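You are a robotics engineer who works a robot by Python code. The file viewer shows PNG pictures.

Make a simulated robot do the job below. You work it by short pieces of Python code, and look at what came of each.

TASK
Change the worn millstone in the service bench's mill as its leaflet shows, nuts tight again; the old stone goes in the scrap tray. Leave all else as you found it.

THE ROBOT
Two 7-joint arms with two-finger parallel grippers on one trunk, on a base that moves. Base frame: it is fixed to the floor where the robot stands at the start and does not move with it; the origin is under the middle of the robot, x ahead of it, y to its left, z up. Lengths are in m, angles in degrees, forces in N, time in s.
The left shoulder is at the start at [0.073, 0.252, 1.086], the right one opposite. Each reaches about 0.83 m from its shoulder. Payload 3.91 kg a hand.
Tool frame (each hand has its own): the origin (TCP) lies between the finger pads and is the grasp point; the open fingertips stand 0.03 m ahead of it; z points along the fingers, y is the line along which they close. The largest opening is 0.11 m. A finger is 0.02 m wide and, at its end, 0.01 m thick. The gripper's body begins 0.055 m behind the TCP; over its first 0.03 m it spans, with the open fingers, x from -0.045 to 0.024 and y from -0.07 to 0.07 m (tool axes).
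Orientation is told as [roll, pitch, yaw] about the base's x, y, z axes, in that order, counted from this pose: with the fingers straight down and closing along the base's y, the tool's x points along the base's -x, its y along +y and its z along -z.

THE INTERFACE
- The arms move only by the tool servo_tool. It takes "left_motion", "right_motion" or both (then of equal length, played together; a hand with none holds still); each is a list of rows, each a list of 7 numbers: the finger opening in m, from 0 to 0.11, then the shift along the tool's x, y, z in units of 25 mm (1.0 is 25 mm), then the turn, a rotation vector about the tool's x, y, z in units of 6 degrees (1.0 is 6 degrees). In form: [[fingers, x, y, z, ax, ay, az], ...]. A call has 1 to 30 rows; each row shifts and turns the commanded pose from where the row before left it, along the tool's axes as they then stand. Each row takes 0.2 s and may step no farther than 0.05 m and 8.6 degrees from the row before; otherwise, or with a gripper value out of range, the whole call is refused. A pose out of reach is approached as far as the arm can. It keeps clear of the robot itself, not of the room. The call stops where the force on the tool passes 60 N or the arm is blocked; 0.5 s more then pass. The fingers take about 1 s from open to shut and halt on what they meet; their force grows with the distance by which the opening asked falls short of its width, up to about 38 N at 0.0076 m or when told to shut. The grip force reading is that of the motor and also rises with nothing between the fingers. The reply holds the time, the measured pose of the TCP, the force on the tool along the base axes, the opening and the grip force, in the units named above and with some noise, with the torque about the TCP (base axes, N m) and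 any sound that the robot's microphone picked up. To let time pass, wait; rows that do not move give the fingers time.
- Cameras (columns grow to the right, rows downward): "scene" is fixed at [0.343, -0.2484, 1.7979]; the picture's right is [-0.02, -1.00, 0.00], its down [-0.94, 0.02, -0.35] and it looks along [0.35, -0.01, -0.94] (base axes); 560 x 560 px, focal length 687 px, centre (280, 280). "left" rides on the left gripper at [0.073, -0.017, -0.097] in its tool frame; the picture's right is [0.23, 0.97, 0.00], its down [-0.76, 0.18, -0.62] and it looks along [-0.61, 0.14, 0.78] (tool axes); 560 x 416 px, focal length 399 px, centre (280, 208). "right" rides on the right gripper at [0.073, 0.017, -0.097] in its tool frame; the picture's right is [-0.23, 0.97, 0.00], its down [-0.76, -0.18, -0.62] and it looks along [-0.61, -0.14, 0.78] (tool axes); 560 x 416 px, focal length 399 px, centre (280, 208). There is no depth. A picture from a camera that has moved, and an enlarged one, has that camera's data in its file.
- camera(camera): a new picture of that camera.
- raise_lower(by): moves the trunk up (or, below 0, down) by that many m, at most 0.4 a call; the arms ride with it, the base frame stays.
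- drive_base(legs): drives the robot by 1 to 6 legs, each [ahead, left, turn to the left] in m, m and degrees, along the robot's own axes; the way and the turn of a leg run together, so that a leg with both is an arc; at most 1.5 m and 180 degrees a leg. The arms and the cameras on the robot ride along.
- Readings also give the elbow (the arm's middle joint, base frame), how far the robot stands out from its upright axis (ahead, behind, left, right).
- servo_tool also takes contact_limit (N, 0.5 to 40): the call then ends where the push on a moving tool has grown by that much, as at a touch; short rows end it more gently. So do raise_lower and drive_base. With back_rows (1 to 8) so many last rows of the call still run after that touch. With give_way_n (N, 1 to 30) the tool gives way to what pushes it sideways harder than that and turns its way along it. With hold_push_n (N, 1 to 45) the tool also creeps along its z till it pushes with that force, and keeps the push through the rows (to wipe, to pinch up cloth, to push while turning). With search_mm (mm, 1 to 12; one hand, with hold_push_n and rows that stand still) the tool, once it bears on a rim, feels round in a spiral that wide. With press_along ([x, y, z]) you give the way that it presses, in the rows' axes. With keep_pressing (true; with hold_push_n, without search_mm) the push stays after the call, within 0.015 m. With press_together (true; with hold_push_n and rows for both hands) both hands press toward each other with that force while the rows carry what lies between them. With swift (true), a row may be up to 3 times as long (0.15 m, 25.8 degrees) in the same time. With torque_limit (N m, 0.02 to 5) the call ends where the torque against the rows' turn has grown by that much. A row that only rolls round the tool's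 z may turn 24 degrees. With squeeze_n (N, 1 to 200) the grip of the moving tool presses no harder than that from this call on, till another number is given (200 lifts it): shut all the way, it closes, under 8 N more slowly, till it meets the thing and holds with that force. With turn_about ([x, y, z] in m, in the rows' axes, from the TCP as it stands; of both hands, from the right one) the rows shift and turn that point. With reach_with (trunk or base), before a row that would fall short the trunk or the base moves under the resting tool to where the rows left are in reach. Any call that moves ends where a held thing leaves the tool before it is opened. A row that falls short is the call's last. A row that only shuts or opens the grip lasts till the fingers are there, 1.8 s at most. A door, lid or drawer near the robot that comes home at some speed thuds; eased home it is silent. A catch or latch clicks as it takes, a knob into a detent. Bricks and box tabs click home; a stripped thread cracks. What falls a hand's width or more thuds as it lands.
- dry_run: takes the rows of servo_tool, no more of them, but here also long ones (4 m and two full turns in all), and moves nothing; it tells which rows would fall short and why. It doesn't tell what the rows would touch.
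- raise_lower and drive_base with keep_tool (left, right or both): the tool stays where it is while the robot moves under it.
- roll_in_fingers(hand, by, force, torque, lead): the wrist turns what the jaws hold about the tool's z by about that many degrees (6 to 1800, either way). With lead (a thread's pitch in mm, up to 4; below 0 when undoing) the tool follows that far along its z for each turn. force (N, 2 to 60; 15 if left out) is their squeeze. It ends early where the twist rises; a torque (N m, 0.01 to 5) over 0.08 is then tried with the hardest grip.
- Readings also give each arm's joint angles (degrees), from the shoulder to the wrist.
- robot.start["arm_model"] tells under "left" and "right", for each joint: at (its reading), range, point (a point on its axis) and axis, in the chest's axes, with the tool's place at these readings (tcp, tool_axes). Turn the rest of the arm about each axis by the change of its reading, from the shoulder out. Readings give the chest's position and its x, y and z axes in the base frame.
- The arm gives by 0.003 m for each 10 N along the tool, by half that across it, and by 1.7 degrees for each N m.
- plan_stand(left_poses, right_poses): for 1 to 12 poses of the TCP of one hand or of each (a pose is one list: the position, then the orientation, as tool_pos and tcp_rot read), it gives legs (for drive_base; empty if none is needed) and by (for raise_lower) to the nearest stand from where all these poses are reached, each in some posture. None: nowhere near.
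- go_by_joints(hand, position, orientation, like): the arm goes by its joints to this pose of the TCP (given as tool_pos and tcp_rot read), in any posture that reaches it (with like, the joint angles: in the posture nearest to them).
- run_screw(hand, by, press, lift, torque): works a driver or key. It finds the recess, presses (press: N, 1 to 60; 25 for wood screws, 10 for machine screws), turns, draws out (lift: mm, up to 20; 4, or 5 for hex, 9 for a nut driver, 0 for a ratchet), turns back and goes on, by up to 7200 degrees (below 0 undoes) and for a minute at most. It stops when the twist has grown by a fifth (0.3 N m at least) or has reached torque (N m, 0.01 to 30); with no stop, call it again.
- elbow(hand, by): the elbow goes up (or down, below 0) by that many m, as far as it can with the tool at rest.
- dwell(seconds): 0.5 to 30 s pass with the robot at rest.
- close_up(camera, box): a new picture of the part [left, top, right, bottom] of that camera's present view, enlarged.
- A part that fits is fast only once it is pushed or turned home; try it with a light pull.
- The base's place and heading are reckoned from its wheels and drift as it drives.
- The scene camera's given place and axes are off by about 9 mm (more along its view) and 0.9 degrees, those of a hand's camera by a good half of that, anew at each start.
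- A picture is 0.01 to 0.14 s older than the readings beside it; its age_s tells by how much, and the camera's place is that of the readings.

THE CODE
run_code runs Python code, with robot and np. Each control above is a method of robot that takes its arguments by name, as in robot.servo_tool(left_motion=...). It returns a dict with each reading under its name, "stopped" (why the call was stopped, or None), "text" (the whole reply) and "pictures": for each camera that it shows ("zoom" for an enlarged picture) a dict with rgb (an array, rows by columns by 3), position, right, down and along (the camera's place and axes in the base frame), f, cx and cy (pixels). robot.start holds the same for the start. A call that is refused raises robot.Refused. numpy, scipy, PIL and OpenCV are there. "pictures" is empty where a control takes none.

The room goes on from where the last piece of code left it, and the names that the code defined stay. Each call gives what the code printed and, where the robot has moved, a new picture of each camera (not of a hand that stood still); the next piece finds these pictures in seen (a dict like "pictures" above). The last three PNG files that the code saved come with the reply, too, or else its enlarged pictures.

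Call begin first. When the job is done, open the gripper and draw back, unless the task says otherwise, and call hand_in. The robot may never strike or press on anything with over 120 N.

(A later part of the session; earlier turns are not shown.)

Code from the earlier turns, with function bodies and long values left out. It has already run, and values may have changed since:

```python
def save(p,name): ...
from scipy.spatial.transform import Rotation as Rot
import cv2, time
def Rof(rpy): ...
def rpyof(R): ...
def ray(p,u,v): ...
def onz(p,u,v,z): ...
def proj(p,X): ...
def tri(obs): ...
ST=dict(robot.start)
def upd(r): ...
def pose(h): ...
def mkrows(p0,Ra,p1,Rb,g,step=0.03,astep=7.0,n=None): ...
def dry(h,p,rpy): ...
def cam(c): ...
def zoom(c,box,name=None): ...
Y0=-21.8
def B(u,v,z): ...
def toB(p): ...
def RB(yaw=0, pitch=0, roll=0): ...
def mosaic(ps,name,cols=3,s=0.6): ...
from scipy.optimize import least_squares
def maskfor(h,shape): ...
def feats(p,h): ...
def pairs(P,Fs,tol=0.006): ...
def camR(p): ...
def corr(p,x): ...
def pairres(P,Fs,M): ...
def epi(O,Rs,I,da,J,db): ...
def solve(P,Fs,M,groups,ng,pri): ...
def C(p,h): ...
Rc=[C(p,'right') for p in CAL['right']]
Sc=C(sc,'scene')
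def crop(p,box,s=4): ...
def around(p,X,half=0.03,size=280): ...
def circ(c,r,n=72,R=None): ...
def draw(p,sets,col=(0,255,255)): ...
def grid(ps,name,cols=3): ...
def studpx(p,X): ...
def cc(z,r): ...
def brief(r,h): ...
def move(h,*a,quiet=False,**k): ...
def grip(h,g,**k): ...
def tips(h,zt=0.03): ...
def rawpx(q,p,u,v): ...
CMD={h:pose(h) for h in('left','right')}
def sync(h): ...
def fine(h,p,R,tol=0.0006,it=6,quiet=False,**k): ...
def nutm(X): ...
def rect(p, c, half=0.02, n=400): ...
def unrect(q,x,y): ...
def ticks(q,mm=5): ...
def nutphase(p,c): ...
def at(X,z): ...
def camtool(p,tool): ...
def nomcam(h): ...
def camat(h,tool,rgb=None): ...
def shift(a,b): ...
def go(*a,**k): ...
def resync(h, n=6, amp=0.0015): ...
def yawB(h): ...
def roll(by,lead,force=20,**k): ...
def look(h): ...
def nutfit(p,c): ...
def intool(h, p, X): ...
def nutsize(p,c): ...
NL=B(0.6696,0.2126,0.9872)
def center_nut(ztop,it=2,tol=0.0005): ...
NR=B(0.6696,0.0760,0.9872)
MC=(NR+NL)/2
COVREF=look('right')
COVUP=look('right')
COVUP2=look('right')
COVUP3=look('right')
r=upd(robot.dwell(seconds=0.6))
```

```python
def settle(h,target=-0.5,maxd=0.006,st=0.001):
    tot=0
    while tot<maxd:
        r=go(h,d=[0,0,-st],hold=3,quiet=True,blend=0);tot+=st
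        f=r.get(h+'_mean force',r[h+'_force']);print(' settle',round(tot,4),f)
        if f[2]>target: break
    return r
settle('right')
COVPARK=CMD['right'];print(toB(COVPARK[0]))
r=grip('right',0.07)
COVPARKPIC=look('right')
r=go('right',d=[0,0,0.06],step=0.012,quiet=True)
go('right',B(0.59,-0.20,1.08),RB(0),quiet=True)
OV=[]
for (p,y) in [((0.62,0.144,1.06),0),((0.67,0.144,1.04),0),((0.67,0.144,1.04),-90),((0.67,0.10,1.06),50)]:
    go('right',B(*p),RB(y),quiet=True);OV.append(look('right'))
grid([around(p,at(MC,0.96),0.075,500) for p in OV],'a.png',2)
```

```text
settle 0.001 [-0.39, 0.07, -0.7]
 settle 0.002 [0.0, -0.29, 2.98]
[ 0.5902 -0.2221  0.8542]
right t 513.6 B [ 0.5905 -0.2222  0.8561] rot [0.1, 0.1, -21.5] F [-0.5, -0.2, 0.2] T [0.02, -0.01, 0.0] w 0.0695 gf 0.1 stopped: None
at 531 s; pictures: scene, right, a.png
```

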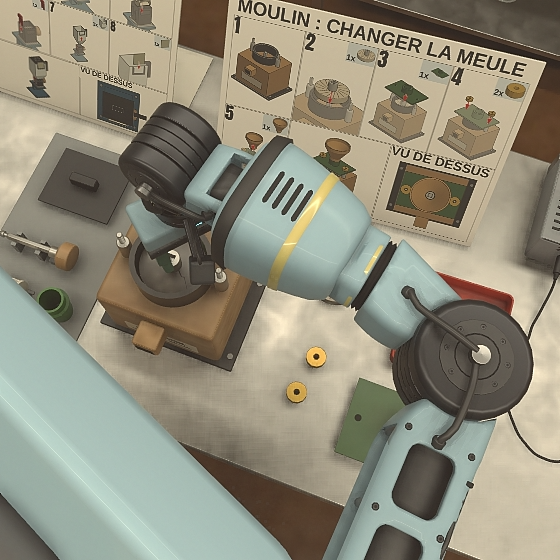

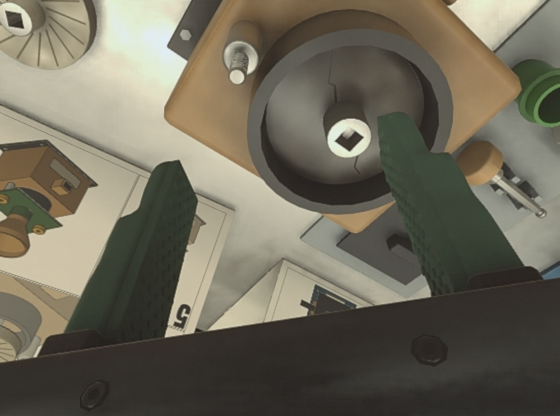

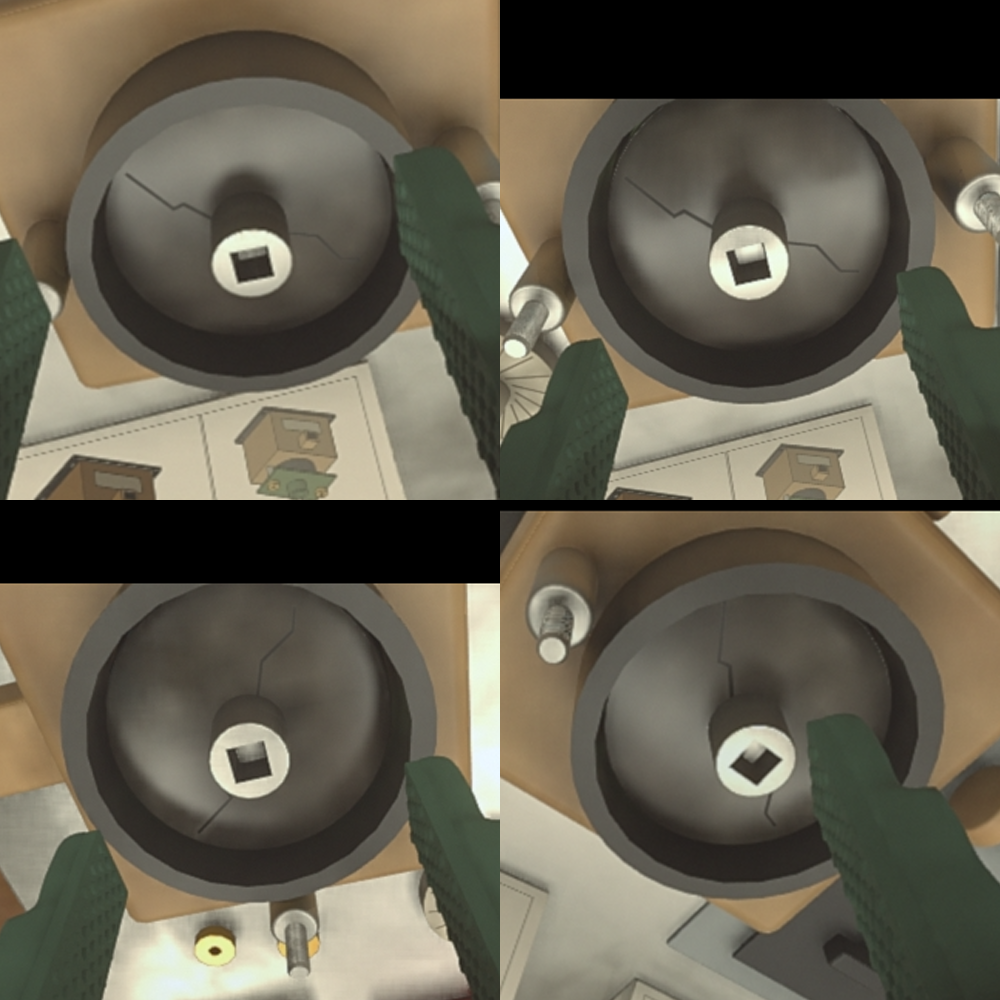

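```python
Q=[around(p,at(MC,0.96),0.075,500) for p in OV]
hub=tri([(Q[0],252,263),(Q[1],249,262),(Q[2],249,260),(Q[3],256,261)]);print(toB(hub[0]),hub[1])
HZ=hub[0][2]
def radial(q,r0,r1,sign,ch=None,A=None):
    g=q['rgb'].astype(np.float32).mean(2) if ch is None else q['rgb'][:,:,ch].astype(np.float32)
    k=q['n']/(2*q['half'])/1000;c=q['n']/2-0.5
    A=np.radians(np.arange(0,360,3)) if A is None else A;rr=np.arange(r0,r1,0.05);out=[]
    for a in A:
        pr=cv2.remap(g,(c-rr*k*np.sin(a)).astype(np.float32)[None],(c-rr*k*np.cos(a)).astype(np.float32)[None],cv2.INTER_LINEAR)[0]
        d=np.gradient(cv2.GaussianBlur(pr[None],(0,0),3,borderType=cv2.BORDER_REPLICATE)[0]);d=abs(d) if sign==0 else d*sign
        out.append(rr[d.argmax()])
    out=np.array(out);return np.stack([out*np.cos(A),out*np.sin(A)],1)
def hubfit(p,c,rr=(9.5,14.5)):
    c=np.array(c,float)
    for i in range(2):
        q=rect(p,c,0.018,360);pts=radial(q,rr[0],rr[1],-1)
        s=least_squares(lambda x:np.linalg.norm(pts-x[:2],axis=1)-x[2],[0,0,12],loss='cauchy',f_scale=0.15).x
        c=c+B(s[0],s[1],0)/1000
    q=rect(p,c,0.018,360);pts=radial(q,3.5,9.3,1);best=None
    for a0 in(0,22,45,67):
        def f(x):
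            cs,sn=np.cos(np.radians(x[2])),np.sin(np.radians(x[2]));d=pts-x[:2]
            return np.maximum(abs(d[:,0]*cs+d[:,1]*sn),abs(-d[:,0]*sn+d[:,1]*cs))-x[3]
        o=least_squares(f,[0,0,a0,5.5],loss='cauchy',f_scale=0.15)
        if best is None or o.cost<best.cost: best=o
    x=best.x
    return dict(c=c,r=round(s[2],2),sq=x[:2].round(2),ang=round((x[2]+45)%90-45,2),half=round(x[3],2),q=q)
fits=[hubfit(p,hub[0]) for p in OV]
for f in fits: print(toB(f['c']),f['r'],f['sq'],f['ang'],f['half'])
grid([ticks(f['q']) for f in fits],'a.png',4)
ov=[cc(0.968,0.056),cc(0.968,0.0485),cc(HZ,0.012),cc(0.945,0.012),cc(0.945,0.045)]
grid([draw(q,ov) for q in Q],'b.png',2)
```

```text
[0.6692 0.1445 0.9675] [0.0001, 0.0006, 0.0003, 0.0005]
[0.6697 0.1445 0.9675] 11.67 [0.2  0.03] -0.18 5.48
[0.6703 0.144  0.9675] 11.51 [ 0.25 -0.  ] -0.29 5.5
[0.6692 0.144  0.9675] 11.59 [-0.07 -0.12] 0.16 5.54
[0.669  0.1445 0.9675] 11.48 [0.21 0.31] 0.18 5.4
at 531 s; pictures: a.png, b.png
```

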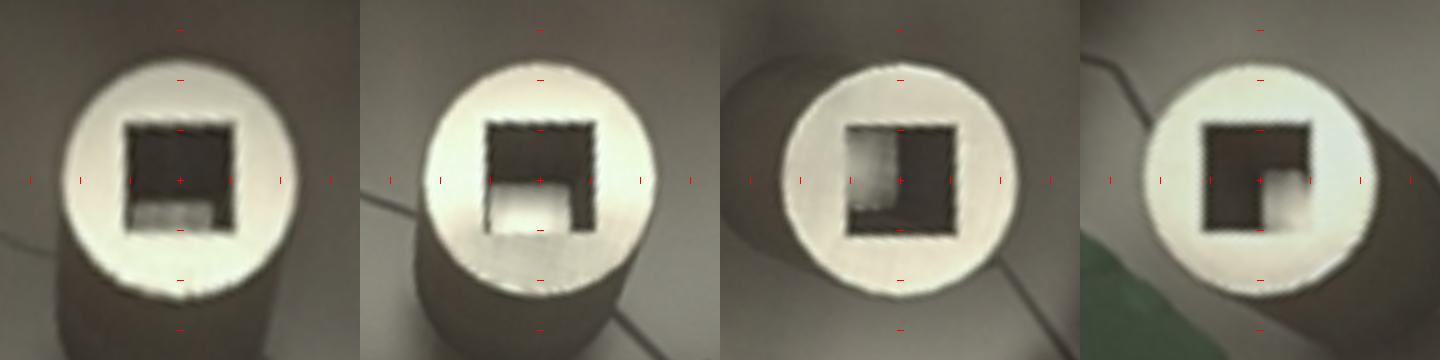

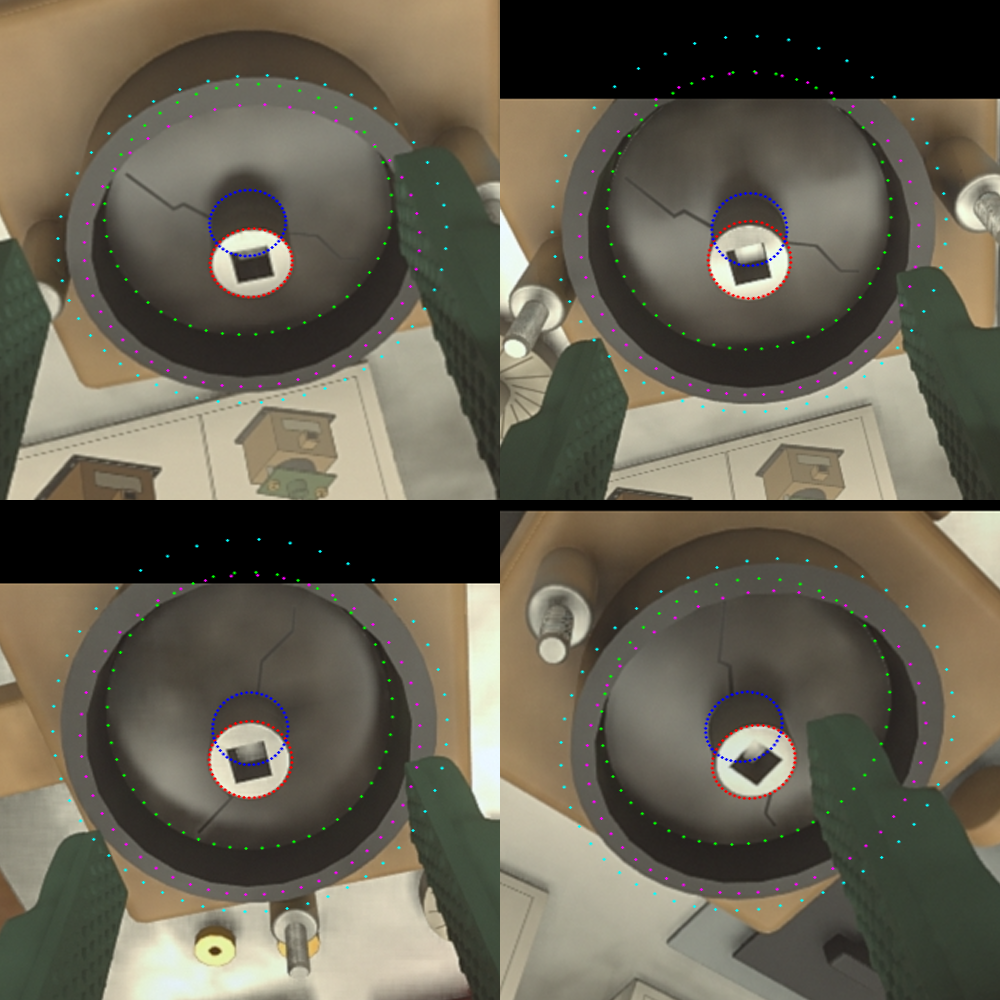

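```python
SH=B(0.6695,0.1443,0.9675)
HUBR=11.56
def hubsize(p,c):
    c=np.array(c,float)
    for i in range(3):
        f=hubfit(p,c);o=p['position'];c=o+(f['c']-o)*HUBR/f['r']
    f=hubfit(p,c);return f
def hub_in_tool(ztop,p=None,size=True):
    if p is None: p=look('right')
    q=camat('right',CMD['right'],p['rgb'])
    f=(hubsize if size else hubfit)(q,at(CMD['right'][0],ztop));t=intool('right',q,f['c'])
    print('hub in tool mm',(t*1000).round(2),'world',toB(f['c']),'r',f['r'],'ang',f['ang'],'sq',f['sq'],f['half'])
    return t,f,p
go('right',at(SH,1.04),RB(0),g=0.038,quiet=True)
go('right',at(SH,1.005),RB(0),quiet=True,step=0.01)
t,f,p=hub_in_tool(0.9675)
go('right',d=CMD['right'][1]@np.array([t[0],t[1],0]),quiet=True,blend=0)
r=go('right',d=[0,0,-0.025],step=0.005,contact_limit=6,blend=0)
t,f,p=hub_in_tool(0.9675)
```

```text
hub in tool mm [ 0.34 -0.97 37.56] world [0.6693 0.1434 0.9675] r 11.56 ang 0.2 sq [ 0.23 -0.04] 5.54
right t 536.4 B [0.6697 0.1432 0.9815] rot [0.0, 0.0, -21.8] F [-0.1, 0.2, -0.6] T [0.01, 0.01, -0.03] w 0.0374 gf 0.1 stopped: None
hub in tool mm [ 0.46  1.26 12.84] world [0.6688 0.1447 0.9672] r 11.57 ang -0.16 sq [ 0.26 -0.01] 5.5
at 537 s; pictures: scene, right
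```

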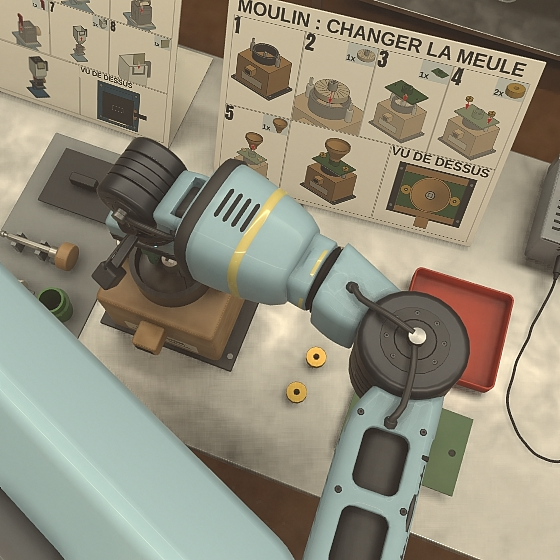

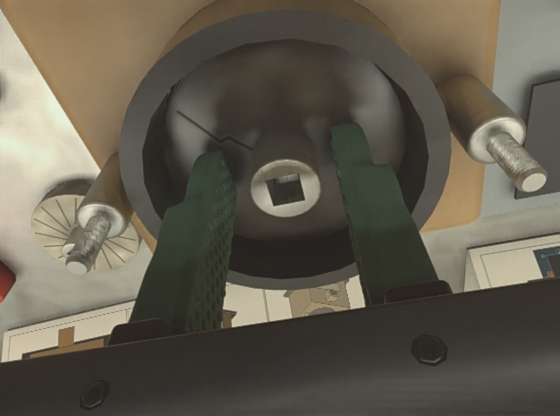

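```python
go('right',d=CMD['right'][1]@np.array([t[0],t[1],0]),quiet=True,blend=0)
t,f,p=hub_in_tool(0.9675)
r=grip('right',0.0,squeeze_n=200)
t,f,p=hub_in_tool(0.9675);STREF=[(0,p)]
dz=0
for s in(0.008,0.008,0.008,0.008,0.02):
    r=go('right',d=[0,0,s],step=0.002,contact_limit=12,hold=2,blend=0);dz+=s
    if r['stopped']:break
    t,f,p=hub_in_tool(0.9675+dz);STREF.append((dz,p))
grid([p for _,p in STREF],'a.png',2)
```

```text
hub in tool mm [-0.12 -0.63 12.74] world [0.669  0.144  0.9673] r 11.56 ang 0.21 sq [ 0.25 -0.08] 5.51
right t 538.9 B [0.6689 0.1451 0.9808] rot [0.1, 0.0, -21.8] F [-0.5, -1.6, 0.6] T [0.04, 0.02, 0.01] w 0.0233 gf 37.9 stopped: None
hub in tool mm [-0.15 -0.01 12.84] world [0.669  0.1447 0.9672] r 11.56 ang 0.14 sq [ 0.28 -0.04] 5.51
right t 540.8 B [0.6693 0.1459 0.9871] rot [0.0, 0.1, -21.8] F [-0.7, 0.9, -3.0] T [0.02, 0.02, -0.04] w 0.0233 gf 38.0 stopped: None
hub in tool mm [-0.29 -0.09 13.02] world [0.6691 0.1446 0.975 ] r 11.56 ang 0.26 sq [ 0.23 -0.  ] 5.52
right t 542.7 B [0.6697 0.1448 0.994 ] rot [0.0, 0.3, -21.7] F [-2.8, 1.0, -5.2] T [0.02, 0.14, -0.02] w 0.0233 gf 38.0 stopped: None
hub in tool mm [-0.29 -0.1  13.02] world [0.6691 0.1446 0.983 ] r 11.56 ang 0.32 sq [0.24 0.  ] 5.52
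right t 544.7 B [0.6695 0.1462 1.0029] rot [0.1, 0.1, -21.7] F [-1.1, -1.3, -5.1] T [0.01, 0.07, 0.02] w 0.0233 gf 38.2 stopped: None
hub in tool mm [-0.2  -0.01 12.93] world [0.669  0.1447 0.9911] r 11.56 ang 0.3 sq [ 0.26 -0.06] 5.53
right t 546.6 B [0.6701 0.1456 1.0096] rot [0.1, 0.1, -21.7] F [0.6, 0.0, -3.5] T [0.03, -0.01, 0.01] w 0.0233 gf 37.9 stopped: None
hub in tool mm [-0.14 -0.01 12.84] world [0.669  0.1447 0.9992] r 11.56 ang 0.22 sq [ 0.25 -0.05] 5.52
right t 549.7 B [0.6709 0.1453 1.0321] rot [0.1, 0.1, -21.7] F [-0.5, -0.9, -2.7] T [0.03, 0.02, -0.01] w 0.0233 gf 38.1 stopped: None
hub in tool mm [-0.26 -0.03 13.02] world [0.6691 0.1446 1.019 ] r 11.56 ang 0.26 sq [ 0.27 -0.05] 5.53
at 550 s; pictures: scene, right, a.png
```

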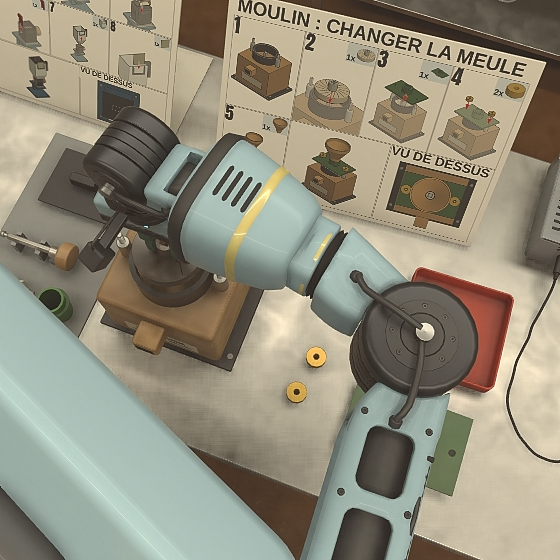

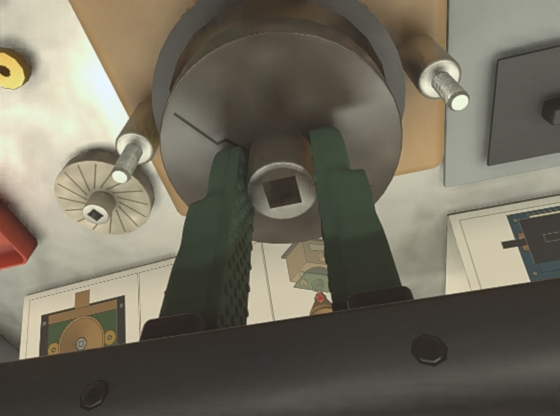

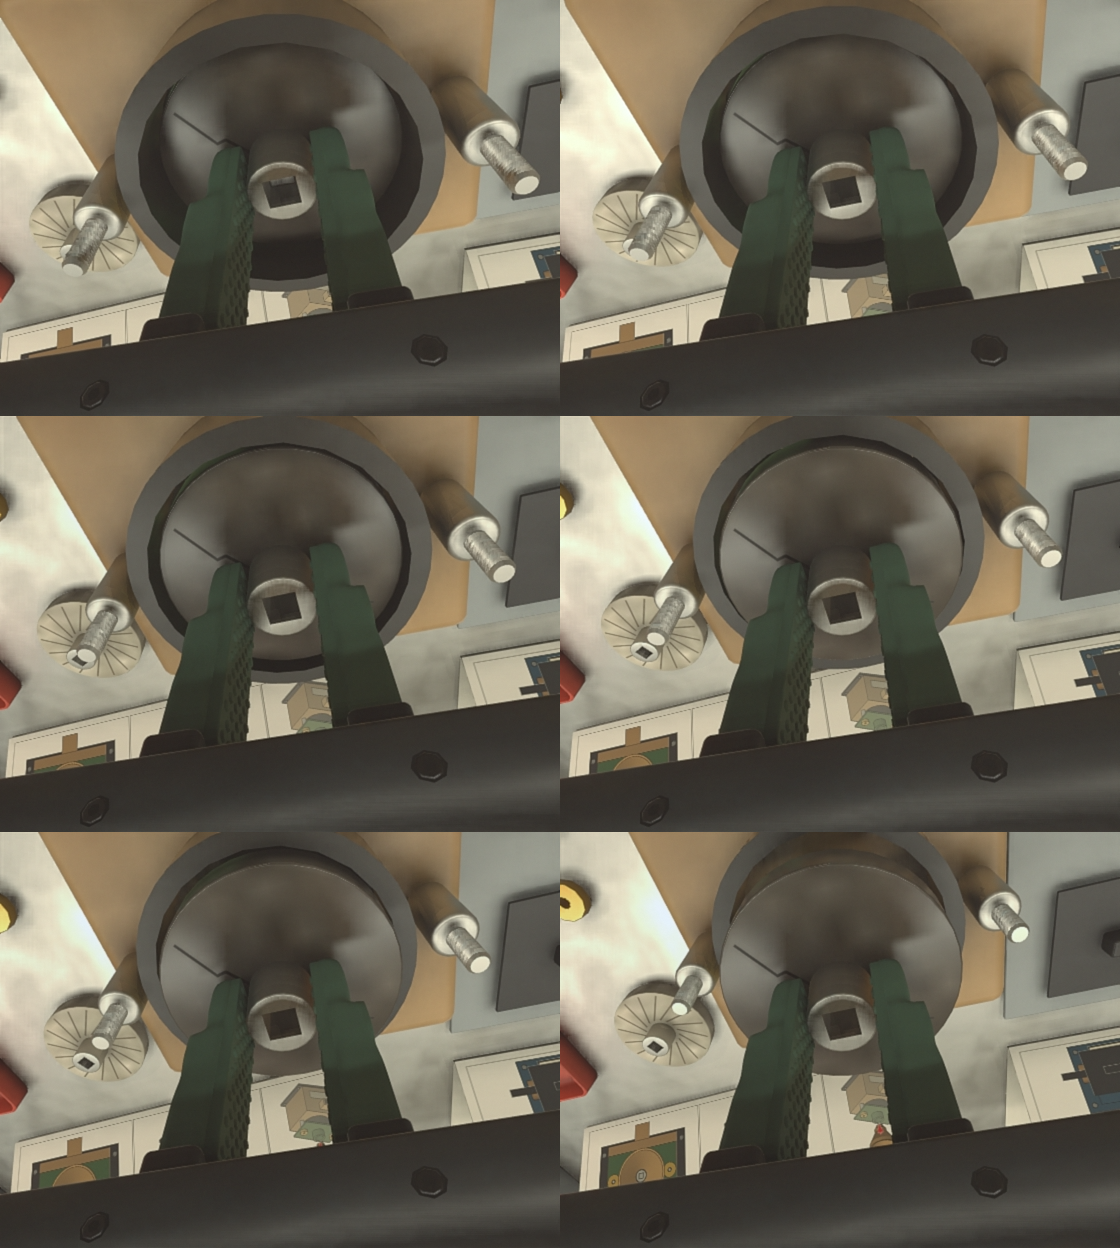

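```python
tc=[toB(onz(Sc,u,v,0.828)) for u,v in((418,267),(514,295),(494,392),(390,361))];print(np.array(tc));TC=np.mean(tc,0);print(TC)
r=go('right',d=[0,0,0.045],step=0.01,quiet=True)
r=go('right',B(TC[0]-0.005,TC[1],1.05),RB(0),step=0.025,quiet=True)
r=go('right',B(TC[0]-0.005,TC[1],0.91),RB(0),step=0.02)
p=look('right')
save(draw(p,[np.array([B(*t) for t in tc]),circ(B(TC[0]-0.005,TC[1],0.805),0.045)]),'a.png')
zoom('scene',[110,200,240,330],'b.png')
```

```text
[[ 0.8324 -0.1676  0.828 ]
 [ 0.8404 -0.3133  0.828 ]
 [ 0.6895 -0.3221  0.828 ]
 [ 0.68   -0.1718  0.828 ]]
[ 0.7606 -0.2437  0.828 ]
right t 557.2 B [ 0.7583 -0.2414  0.9093] rot [-0.4, 0.0, -21.7] F [0.3, 0.5, -2.5] T [0.01, 0.03, -0.02] w 0.0233 gf 38.4 stopped: None
at 558 s; pictures: scene, right, a.png, b.png
```

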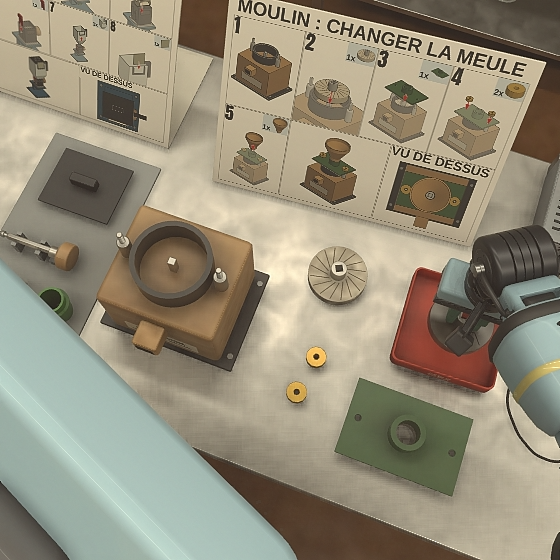

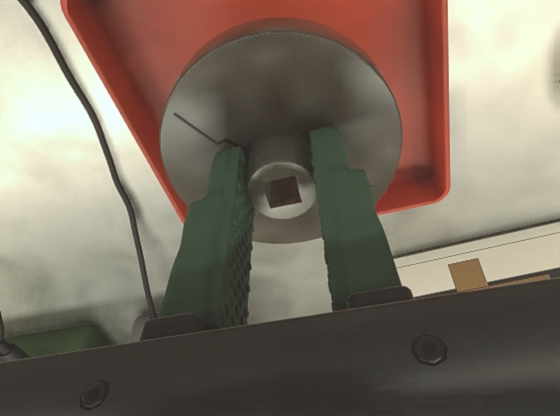

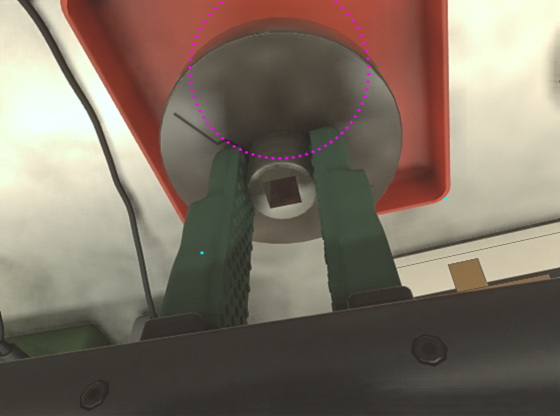

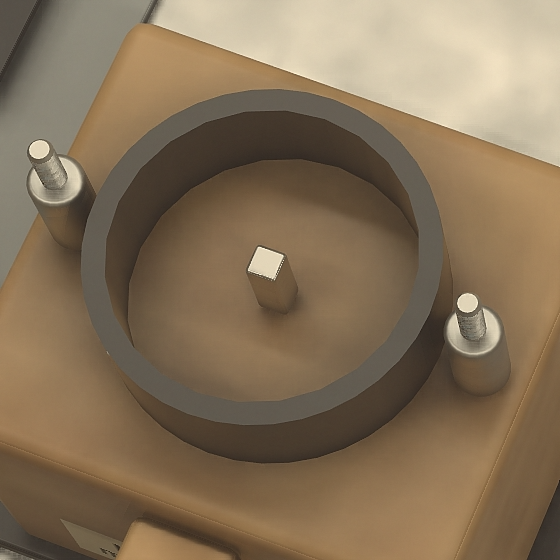

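```python
r=go('right',d=[0,0,-0.04],step=0.008,contact_limit=6)
if not r['stopped']: r=go('right',d=[0,0,-0.03],step=0.002,contact_limit=5)
settle('right',target=-0.8)
r=grip('right',0.045)
r=go('right',d=[0,0,0.07],step=0.012,quiet=True)
TR=look('right')
go('right',B(0.70,-0.15,1.06),RB(0),quiet=True)
SV=[]
for (p,y) in [((0.64,0.144,1.05),0),((0.67,0.144,1.03),0),((0.67,0.144,1.03),-90)]:
    go('right',B(*p),RB(y),quiet=True);SV.append(look('right'))
grid([around(p,at(MC,0.955),0.03,400) for p in SV],'a.png',3)
```

```text
right t 559.7 B [ 0.7565 -0.2422  0.8683] rot [-0.4, 0.0, -21.7] F [0.3, -0.2, -2.6] T [0.01, 0.01, 0.0] w 0.0233 gf 38.8 stopped: None
right t 562.2 B [ 0.7557 -0.2435  0.855 ] rot [0.1, 0.0, -21.8] F [0.1, 0.6, -2.2] T [0.01, 0.0, 0.04] w 0.0233 gf 38.1 stopped: stopped in row 10 (right hand): the force on the tool changed by as much as was asked; the commanded pose now lies on the row's line, as far along as the tool got
 settle 0.001 [-0.25, -0.2, -0.09]
right t 564.1 B [ 0.756  -0.2429  0.8555] rot [0.1, 0.0, -21.8] F [-0.3, 0.9, 0.3] T [-0.01, 0.03, 0.01] w 0.0453 gf 0.0 stopped: None
at 576 s; pictures: scene, right, a.png
```

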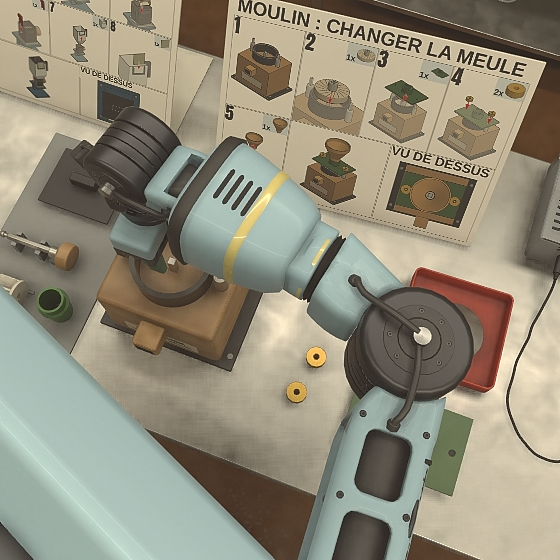

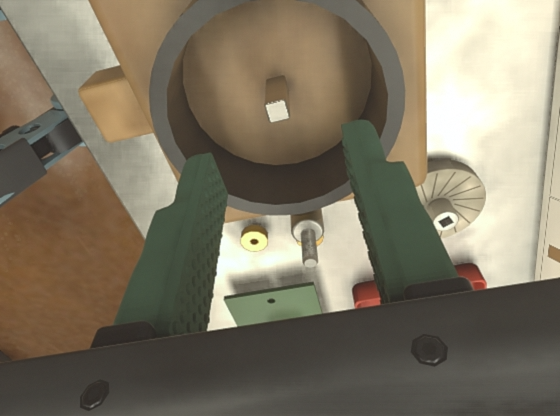

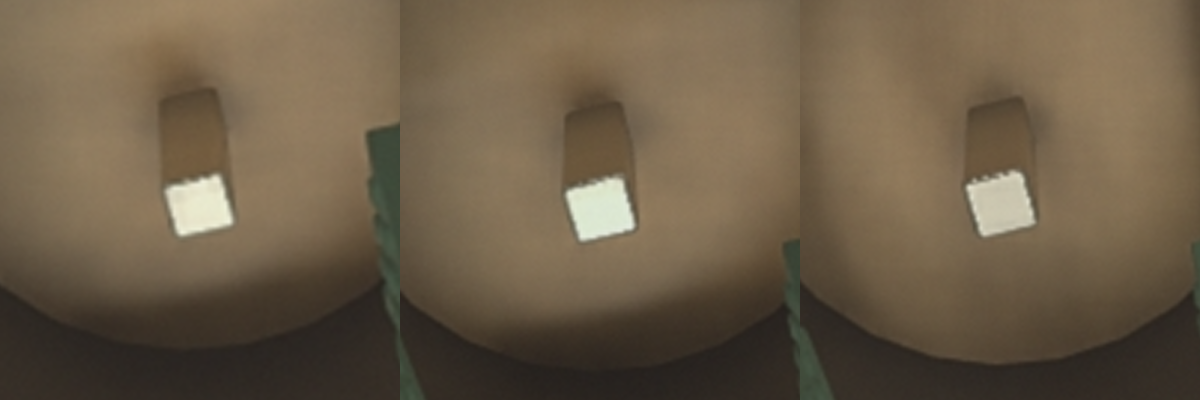

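```python
Q=[around(p,at(MC,0.955),0.03,400) for p in SV]
sh=tri([(Q[0],199,205),(Q[1],200.5,209),(Q[2],201,203)]);print(toB(sh[0]),sh[1])
grid([ticks(rect(p,sh[0],0.012,300)) for p in SV],'a.png',3)
NS=tri([(Rc[4],561/0.6-560,376/0.6-416),(Rc[5],914/0.6-1120,314/0.6-416),(Rc[2],833/0.6-1120,131/0.6)]);print(toB(NS[0]),NS[1]);NS=NS[0]
go('right',d=[0,0,0.03],quiet=True)
go('right',B(0.72,-0.07,1.06),RB(0),quiet=True)
nb=toB(NS)
go('right',B(nb[0]-0.04,nb[1],0.92),RB(0),quiet=True);a=look('right')
go('right',B(nb[0],nb[1],0.90),RB(0),quiet=True);b=look('right')
for p in(a,b):
    f=hubsize(p,NS);print(toB(f['c']),f['r'],f['sq'],f['ang'],f['half'])
save(ticks(f['q']),'b.png')
save(TR,'c.png')
```

```text
[0.6698 0.1444 0.9563] [0.0003, 0.0005, 0.0002]
[ 0.7774 -0.0577  0.8447] [0.0031, 0.0016, 0.0026]
[ 0.7859 -0.0574  0.8342] 11.56 [ 0.57 -0.02] 26.58 5.55
[ 0.7859 -0.0567  0.8345] 11.57 [ 0.36 -0.01] 26.42 5.59
at 583 s; pictures: scene, right, a.png, b.png, c.png
```

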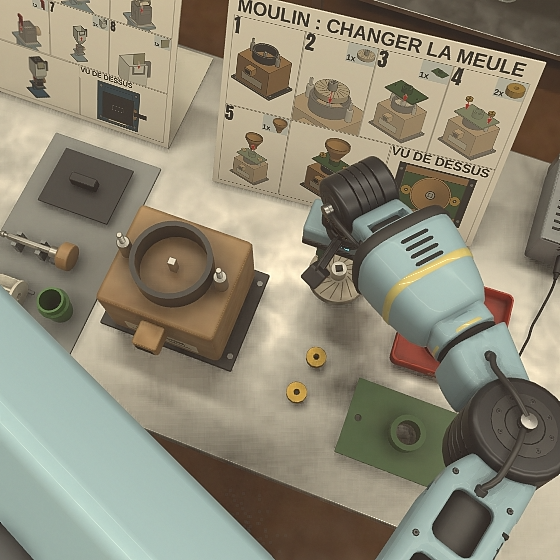

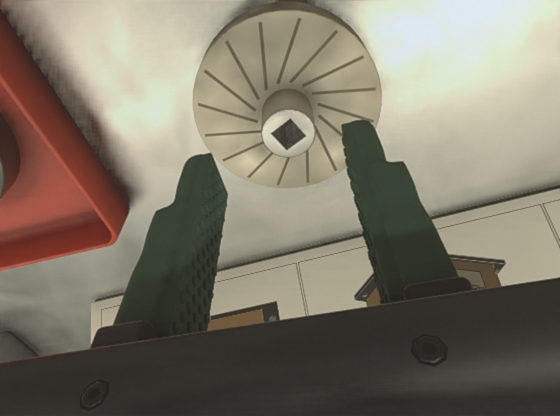

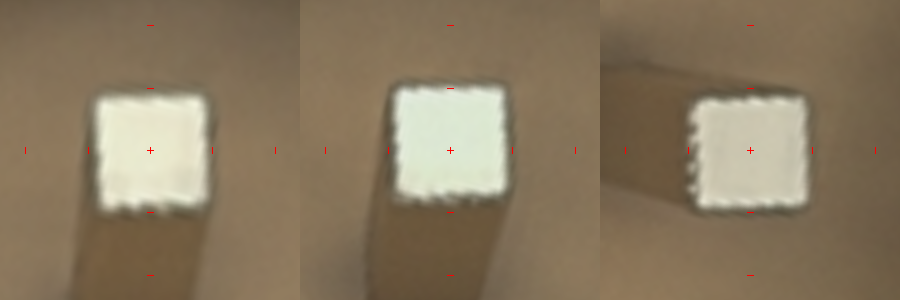

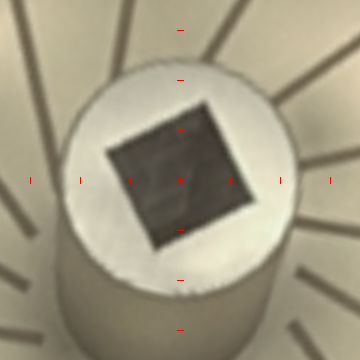

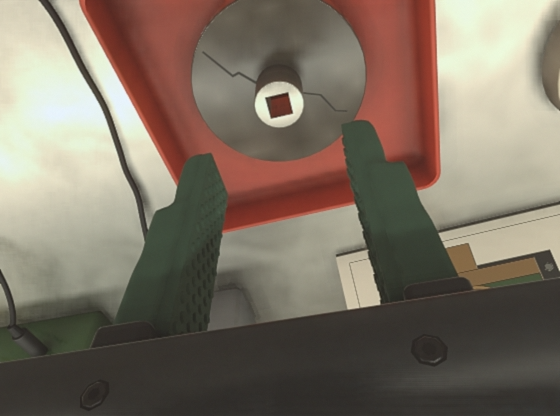

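```python
for z in(0.834,0.837,0.840,0.843):
    fa=hubfit(a,onz(a,*proj(a,f['c']),z));fb=hubfit(b,onz(b,*proj(b,f['c']),z));print(z,toB(fa['c']),toB(fb['c']),fa['half'],fb['half'],fb['r'])
go('right',B(0.783,-0.057,0.88),RB(26.5),g=0.04,quiet=True,step=0.01)
t,f,p=hub_in_tool(0.839,size=False)
go('right',d=CMD['right'][1]@np.array([t[0],t[1],0]),quiet=True,blend=0)
r=go('right',at(CMD['right'][0],0.853),step=0.005,contact_limit=6,blend=0)
t,f,p=hub_in_tool(0.839,size=False);print(r['right_joint angles'])
t2,f2,p=hub_in_tool(0.839,p=p)
```

```text
0.834 [ 0.786  -0.0574  0.834 ] [ 0.7861 -0.0567  0.834 ] 5.56 5.61 11.6
0.837 [ 0.7839 -0.0572  0.837 ] [ 0.7846 -0.0565  0.837 ] 5.46 5.5 11.39
0.84 [ 0.7819 -0.0569  0.84  ] [ 0.783  -0.0562  0.84  ] 5.37 5.4 11.17
0.843 [ 0.7798 -0.0566  0.843 ] [ 0.7814 -0.0559  0.843 ] 5.28 5.29 10.95
hub in tool mm [ 0.07  0.41 41.04] world [ 0.7828 -0.0567  0.839 ] r 11.12 ang 26.45 sq [0.35 0.08] 5.44
right t 587.0 B [ 0.7821 -0.057   0.8536] rot [-0.2, 0.0, 4.7] F [0.2, 0.0, 0.1] T [0.01, 0.02, 0.03] w 0.0402 gf 0.0 stopped: None
hub in tool mm [-0.55  0.29 14.  ] world [ 0.7832 -0.0562  0.839 ] r 11.18 ang 26.31 sq [0.52 0.17] 5.51
[90.1, 22.6, -92.2, 67.5, -101.6, 76.2, -159.9]
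hub in tool mm [-3.1  -0.24 17.55] world [ 0.7857 -0.0555  0.8354] r 11.55 ang 26.34 sq [0.53 0.16] 5.7
at 588 s; pictures: scene, right
```

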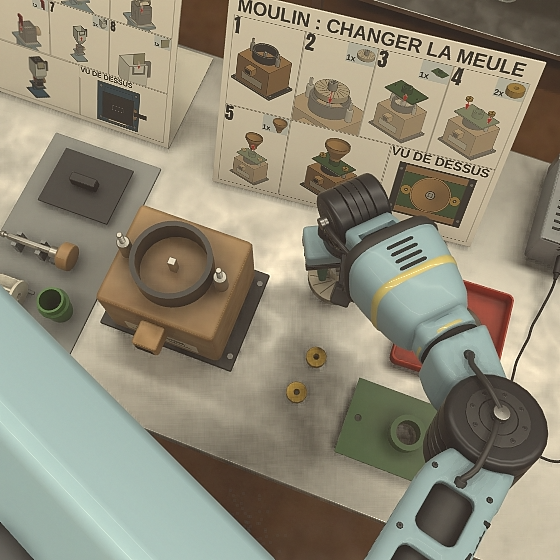

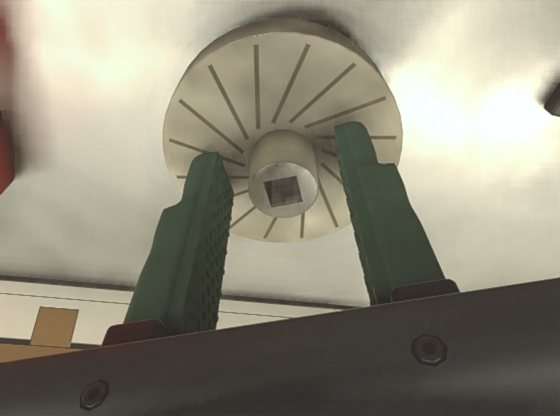

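```python
go('right',d=[0,0,-0.001],quiet=True,blend=0)
r=grip('right',0.0,squeeze_n=200)
r=go('right',d=[0,0,0.03],step=0.005)
t,f,p=hub_in_tool(CMD['right'][0][2]-0.013,size=False)
NEWIN=p
TI=(np.array([0,0,1.0]),RB(0))
def inhand(p):
    q=camat('right',TI,p['rgb']);return q
qa=inhand(STREF[-1][1]);qb=inhand(p)
ov=[circ([0,0,1-0.013],0.0118),circ([0,0,1-0.035],0.045)]
grid([draw(crop(qa,[150,15,415,255],2.4),ov),draw(crop(qb,[150,15,415,255],2.4),ov)],'a.png',2)
fa=hubfit(qa,[0,0,1-0.013]);fb=hubfit(qb,[0,0,1-0.013])
for f in(fa,fb): print(toB(f['c'])[:2]*1000+f['sq'],f['ang'],f['half'],f['r'])
grid([ticks(rect(q,[0,0,1-0.013],0.016,400)) for q in(qa,qb)],'b.png',2)
```

```text
right t 589.2 B [ 0.7837 -0.0572  0.8524] rot [-0.2, -0.1, 4.7] F [-0.5, 0.8, 0.1] T [-0.06, -0.03, -0.05] w 0.0232 gf 37.7 stopped: None
right t 590.8 B [ 0.7834 -0.0548  0.8834] rot [-0.2, 0.0, 4.7] F [-0.4, 0.4, -2.4] T [0.02, 0.02, -0.01] w 0.0232 gf 38.1 stopped: None
hub in tool mm [ 0.58  0.12 13.  ] world [ 0.7823 -0.0566  0.8692] r 11.13 ang 26.29 sq [0.63 0.16] 5.53
[ 0.5102 -0.0808] 0.23 5.53 11.55
[ 0.0555 -0.0171] -0.19 5.53 11.13
at 591 s; pictures: scene, right, a.png, b.png
```

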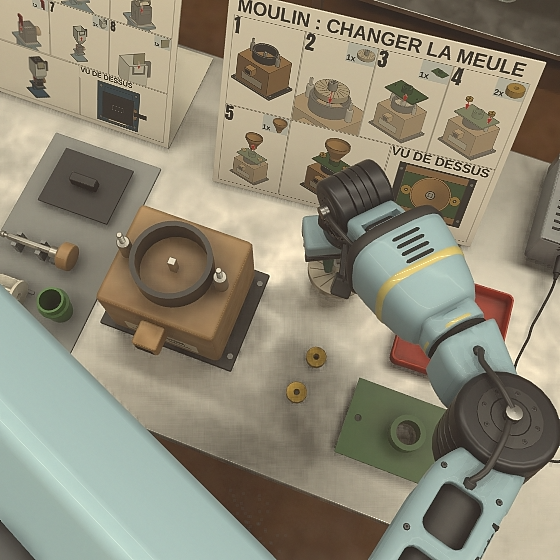

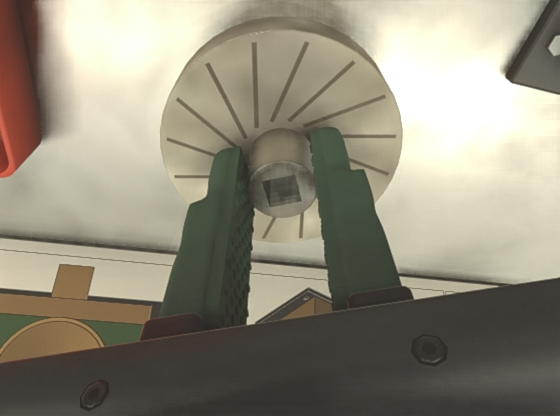

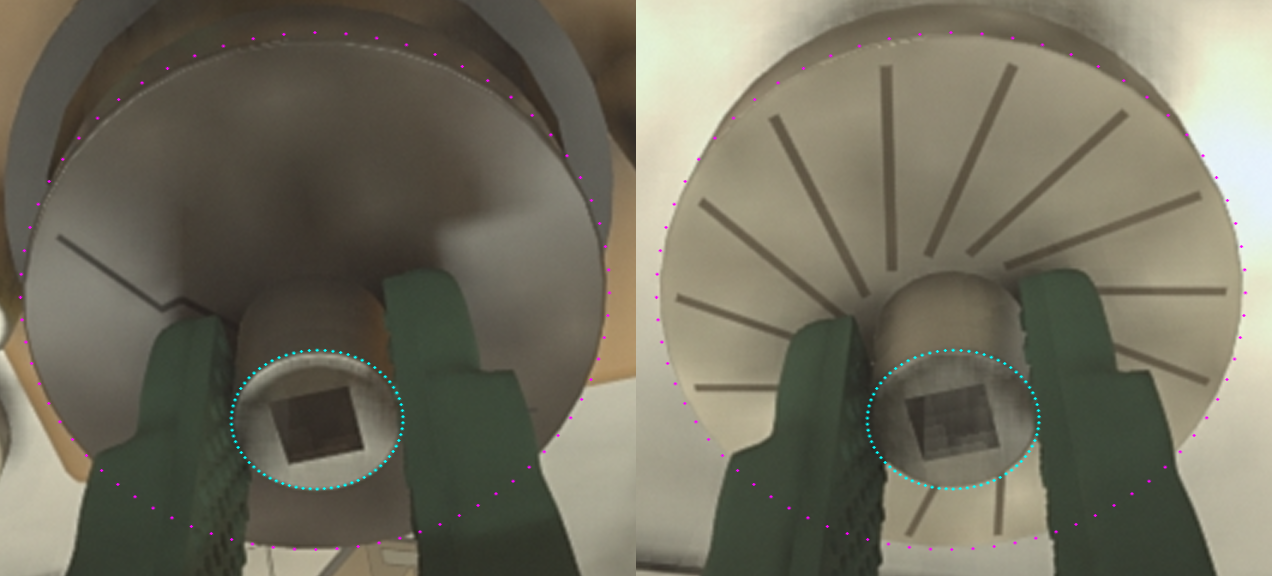

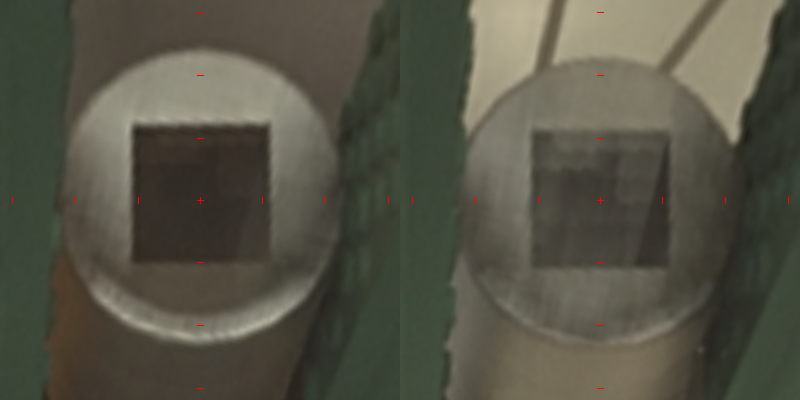

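```python
def disc(p,X,r=2.9):
    # bright flat stud top: match by edge fit in the rectified picture
    c=np.array(X,float);q=rect(p,c,0.010,200);g=q['rgb'].astype(np.float32).mean(2)
    yy,xx=np.mgrid[-45:46,-45:46];rr=np.hypot(xx,yy)/10
    k=(rr<r-0.3)/np.sum(rr<r-0.3)-((rr>r+0.2)&(rr<r+0.9))/np.sum((rr>r+0.2)&(rr<r+0.9))
    m=cv2.filter2D(g,-1,k.astype(np.float32))[55:145,55:145];j,i=np.unravel_index(m.argmax(),m.shape)
    c=unrect(q,i+55.5,j+55.5)
    q=rect(p,c,0.010,200);pts=radial(q,r-0.9,r+0.7,-1)
    s=least_squares(lambda x:np.linalg.norm(pts-x[:2],axis=1)-x[2],[0,0,r],loss='cauchy',f_scale=0.1).x
    c=c+B(s[0],s[1],0)/1000
    return proj(p,c),s[2],ticks(rect(p,c,0.010,200),2)
def localize(p,tool,show=None):
    q=camat('right',tool,p['rgb']);obs=[disc(q,X) for X in(NR,NL)]
    def f(x):
        qq=camat('right',(tool[0]+x[:3],Rot.from_euler('z',x[3]).as_matrix()@tool[1]))
        return np.concatenate([proj(qq,X)-o[0] for X,o in zip((NR,NL),obs)])
    x=least_squares(f,np.zeros(4),x_scale=0.001).x
    if show is not None: show+= [o[2] for o in obs]
    P=tool[0]+x[:3];yaw=np.degrees(x[3])+rpyof(tool[1])[2]-Y0
    print('tool rel. mill mm',((toB(P)-toB(MC))[:2]*1000).round(2),'z',P[2].round(4),'yaw',round(yaw,2),'r',[round(o[1],2) for o in obs],'tilt',rpyof(tool[1])[:2])
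    return P,yaw
sh_=[]
for dz,p in STREF: localize(p,(p['cmd'][0],p['tool'][1]),sh_)
localize(COVREF,(COVREF['cmd'][0],COVREF['tool'][1]),sh_)
go('right',B(0.76,-0.057,1.08),RB(0),step=0.025,quiet=True)
go('right',at(MC,1.08),RB(0),step=0.025,quiet=True)
r=go('right',at(MC,1.025),RB(0),step=0.01)
p=look('right');localize(p,(CMD['right'][0],pose('right')[1]),sh_)
grid(sh_,'a.png',6)
```

```text
tool rel. mill mm [-0.67  0.59] z 0.9814 yaw -0.2 r [np.float64(2.95), np.float64(2.98)] tilt [0.1 0. ]
tool rel. mill mm [-0.07  0.81] z 0.9878 yaw -0.18 r [np.float64(2.93), np.float64(3.04)] tilt [0.  0.1]
tool rel. mill mm [0.09 0.83] z 0.9948 yaw -0.16 r [np.float64(3.08), np.float64(3.06)] tilt [-0.   0.3]
tool rel. mill mm [-0.02  0.78] z 1.0038 yaw -0.16 r [np.float64(3.04), np.float64(3.03)] tilt [0.1 0.1]
tool rel. mill mm [0.08 1.47] z 1.0106 yaw -0.14 r [np.float64(3.07), np.float64(3.05)] tilt [0.1 0.1]
tool rel. mill mm [0.86 0.41] z 1.032 yaw -0.14 r [np.float64(3.03), np.float64(3.01)] tilt [0.1 0.1]
tool rel. mill mm [ 0.71 -0.33] z 1.0075 yaw 0.05 r [np.float64(3.04), np.float64(3.05)] tilt [0.3 0. ]
right t 597.5 B [0.6706 0.145  1.0238] rot [-0.2, -0.1, -21.8] F [-0.6, 0.5, -2.8] T [-0.01, -0.02, -0.02] w 0.0232 gf 37.9 stopped: None
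tool rel. mill mm [0.02 0.69] z 1.0247 yaw -0.24 r [np.float64(2.98), np.float64(3.02)] tilt [-0.2 -0.1]
at 598 s; pictures: scene, right, a.png
```

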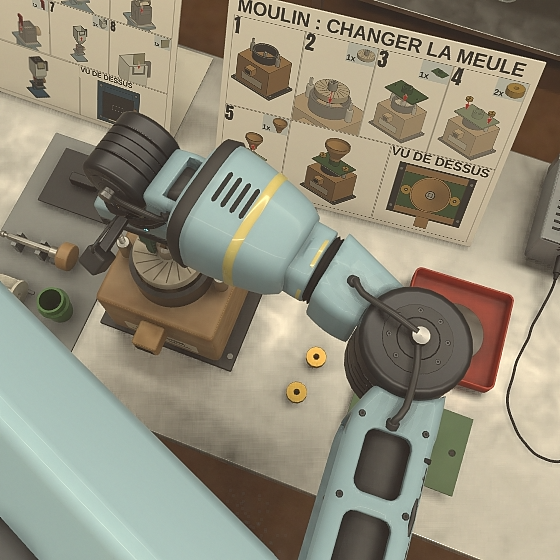

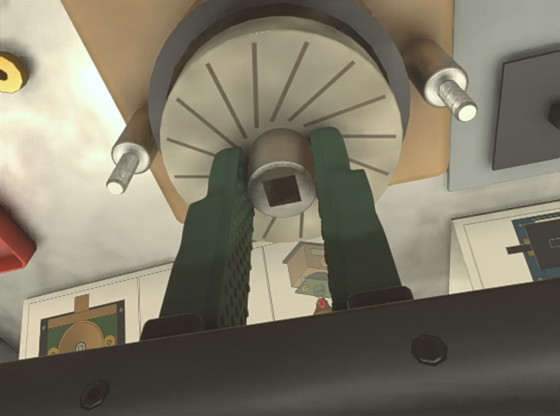

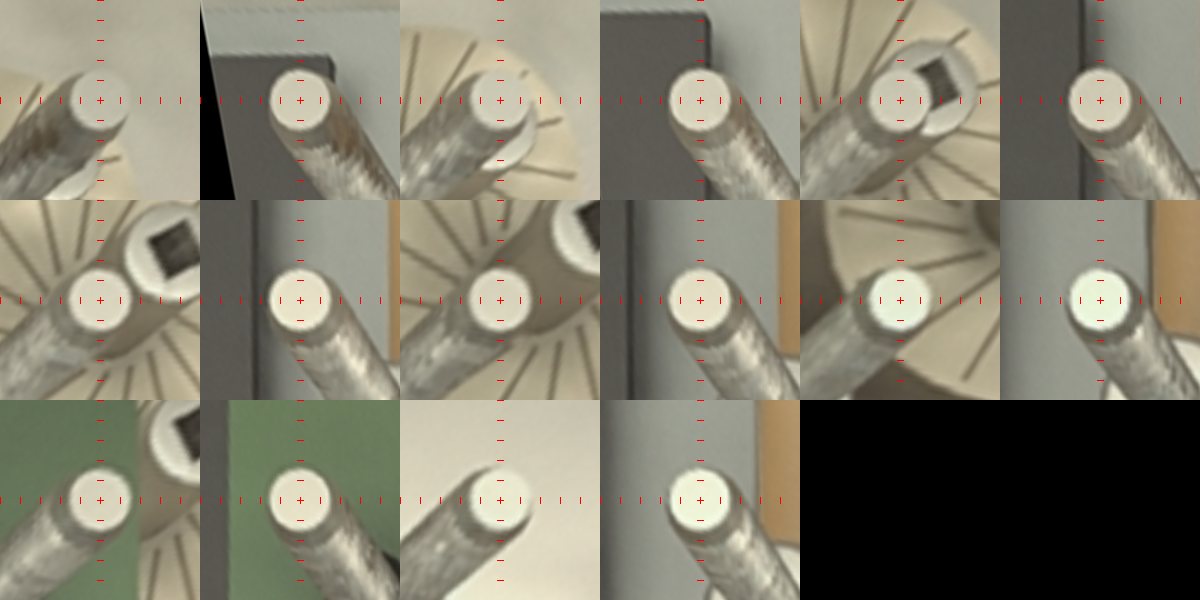

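```python
def align(tgt,yaw_t=None,it=3,tol=0.35):
    for i in range(it+1):
        p=look('right');P,yaw=localize(p,(CMD['right'][0],pose('right')[1]))
        e=np.array(tgt)-(toB(P)-toB(MC))[:2]*1000
        if np.linalg.norm(e)<tol or i==it: break
        go('right',d=B(e[0],e[1],0)/1000,quiet=True,blend=0)
    return P,yaw,p
r=go('right',d=[0,0,-0.014],step=0.003,contact_limit=5,blend=0)
P,yaw,p=align((-0.2,0.5))
r=go('right',d=[0,0,-0.010],step=0.001,contact_limit=5,blend=0)
p=look('right');P,yaw=localize(p,(CMD['right'][0],pose('right')[1]))
```

```text
right t 599.6 B [0.6697 0.1454 1.0098] rot [-0.2, -0.1, -21.8] F [-0.2, -1.2, -2.9] T [0.01, -0.05, 0.0] w 0.0232 gf 38.5 stopped: None
tool rel. mill mm [-0.43 -0.25] z 1.0103 yaw -0.25 r [np.float64(3.01), np.float64(3.03)] tilt [-0.2 -0.1]
tool rel. mill mm [0.35 1.13] z 1.0103 yaw -0.24 r [np.float64(3.01), np.float64(3.03)] tilt [-0.2 -0.1]
tool rel. mill mm [-0.06 -0.23] z 1.0103 yaw -0.26 r [np.float64(2.99), np.float64(3.04)] tilt [-0.2 -0.1]
tool rel. mill mm [-0.18  0.94] z 1.0113 yaw -0.25 r [np.float64(2.97), np.float64(3.0)] tilt [-0.2 -0.1]
right t 605.7 B [0.6699 0.1453 0.9994] rot [-0.2, -0.1, -21.8] F [1.0, 0.0, -3.2] T [0.01, 0.02, -0.04] w 0.0232 gf 37.8 stopped: None
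tool rel. mill mm [-0.12 -0.17] z 1.0001 yaw -0.23 r [np.float64(2.99), np.float64(3.06)] tilt [-0.2 -0.1]
at 606 s; pictures: scene, right
```

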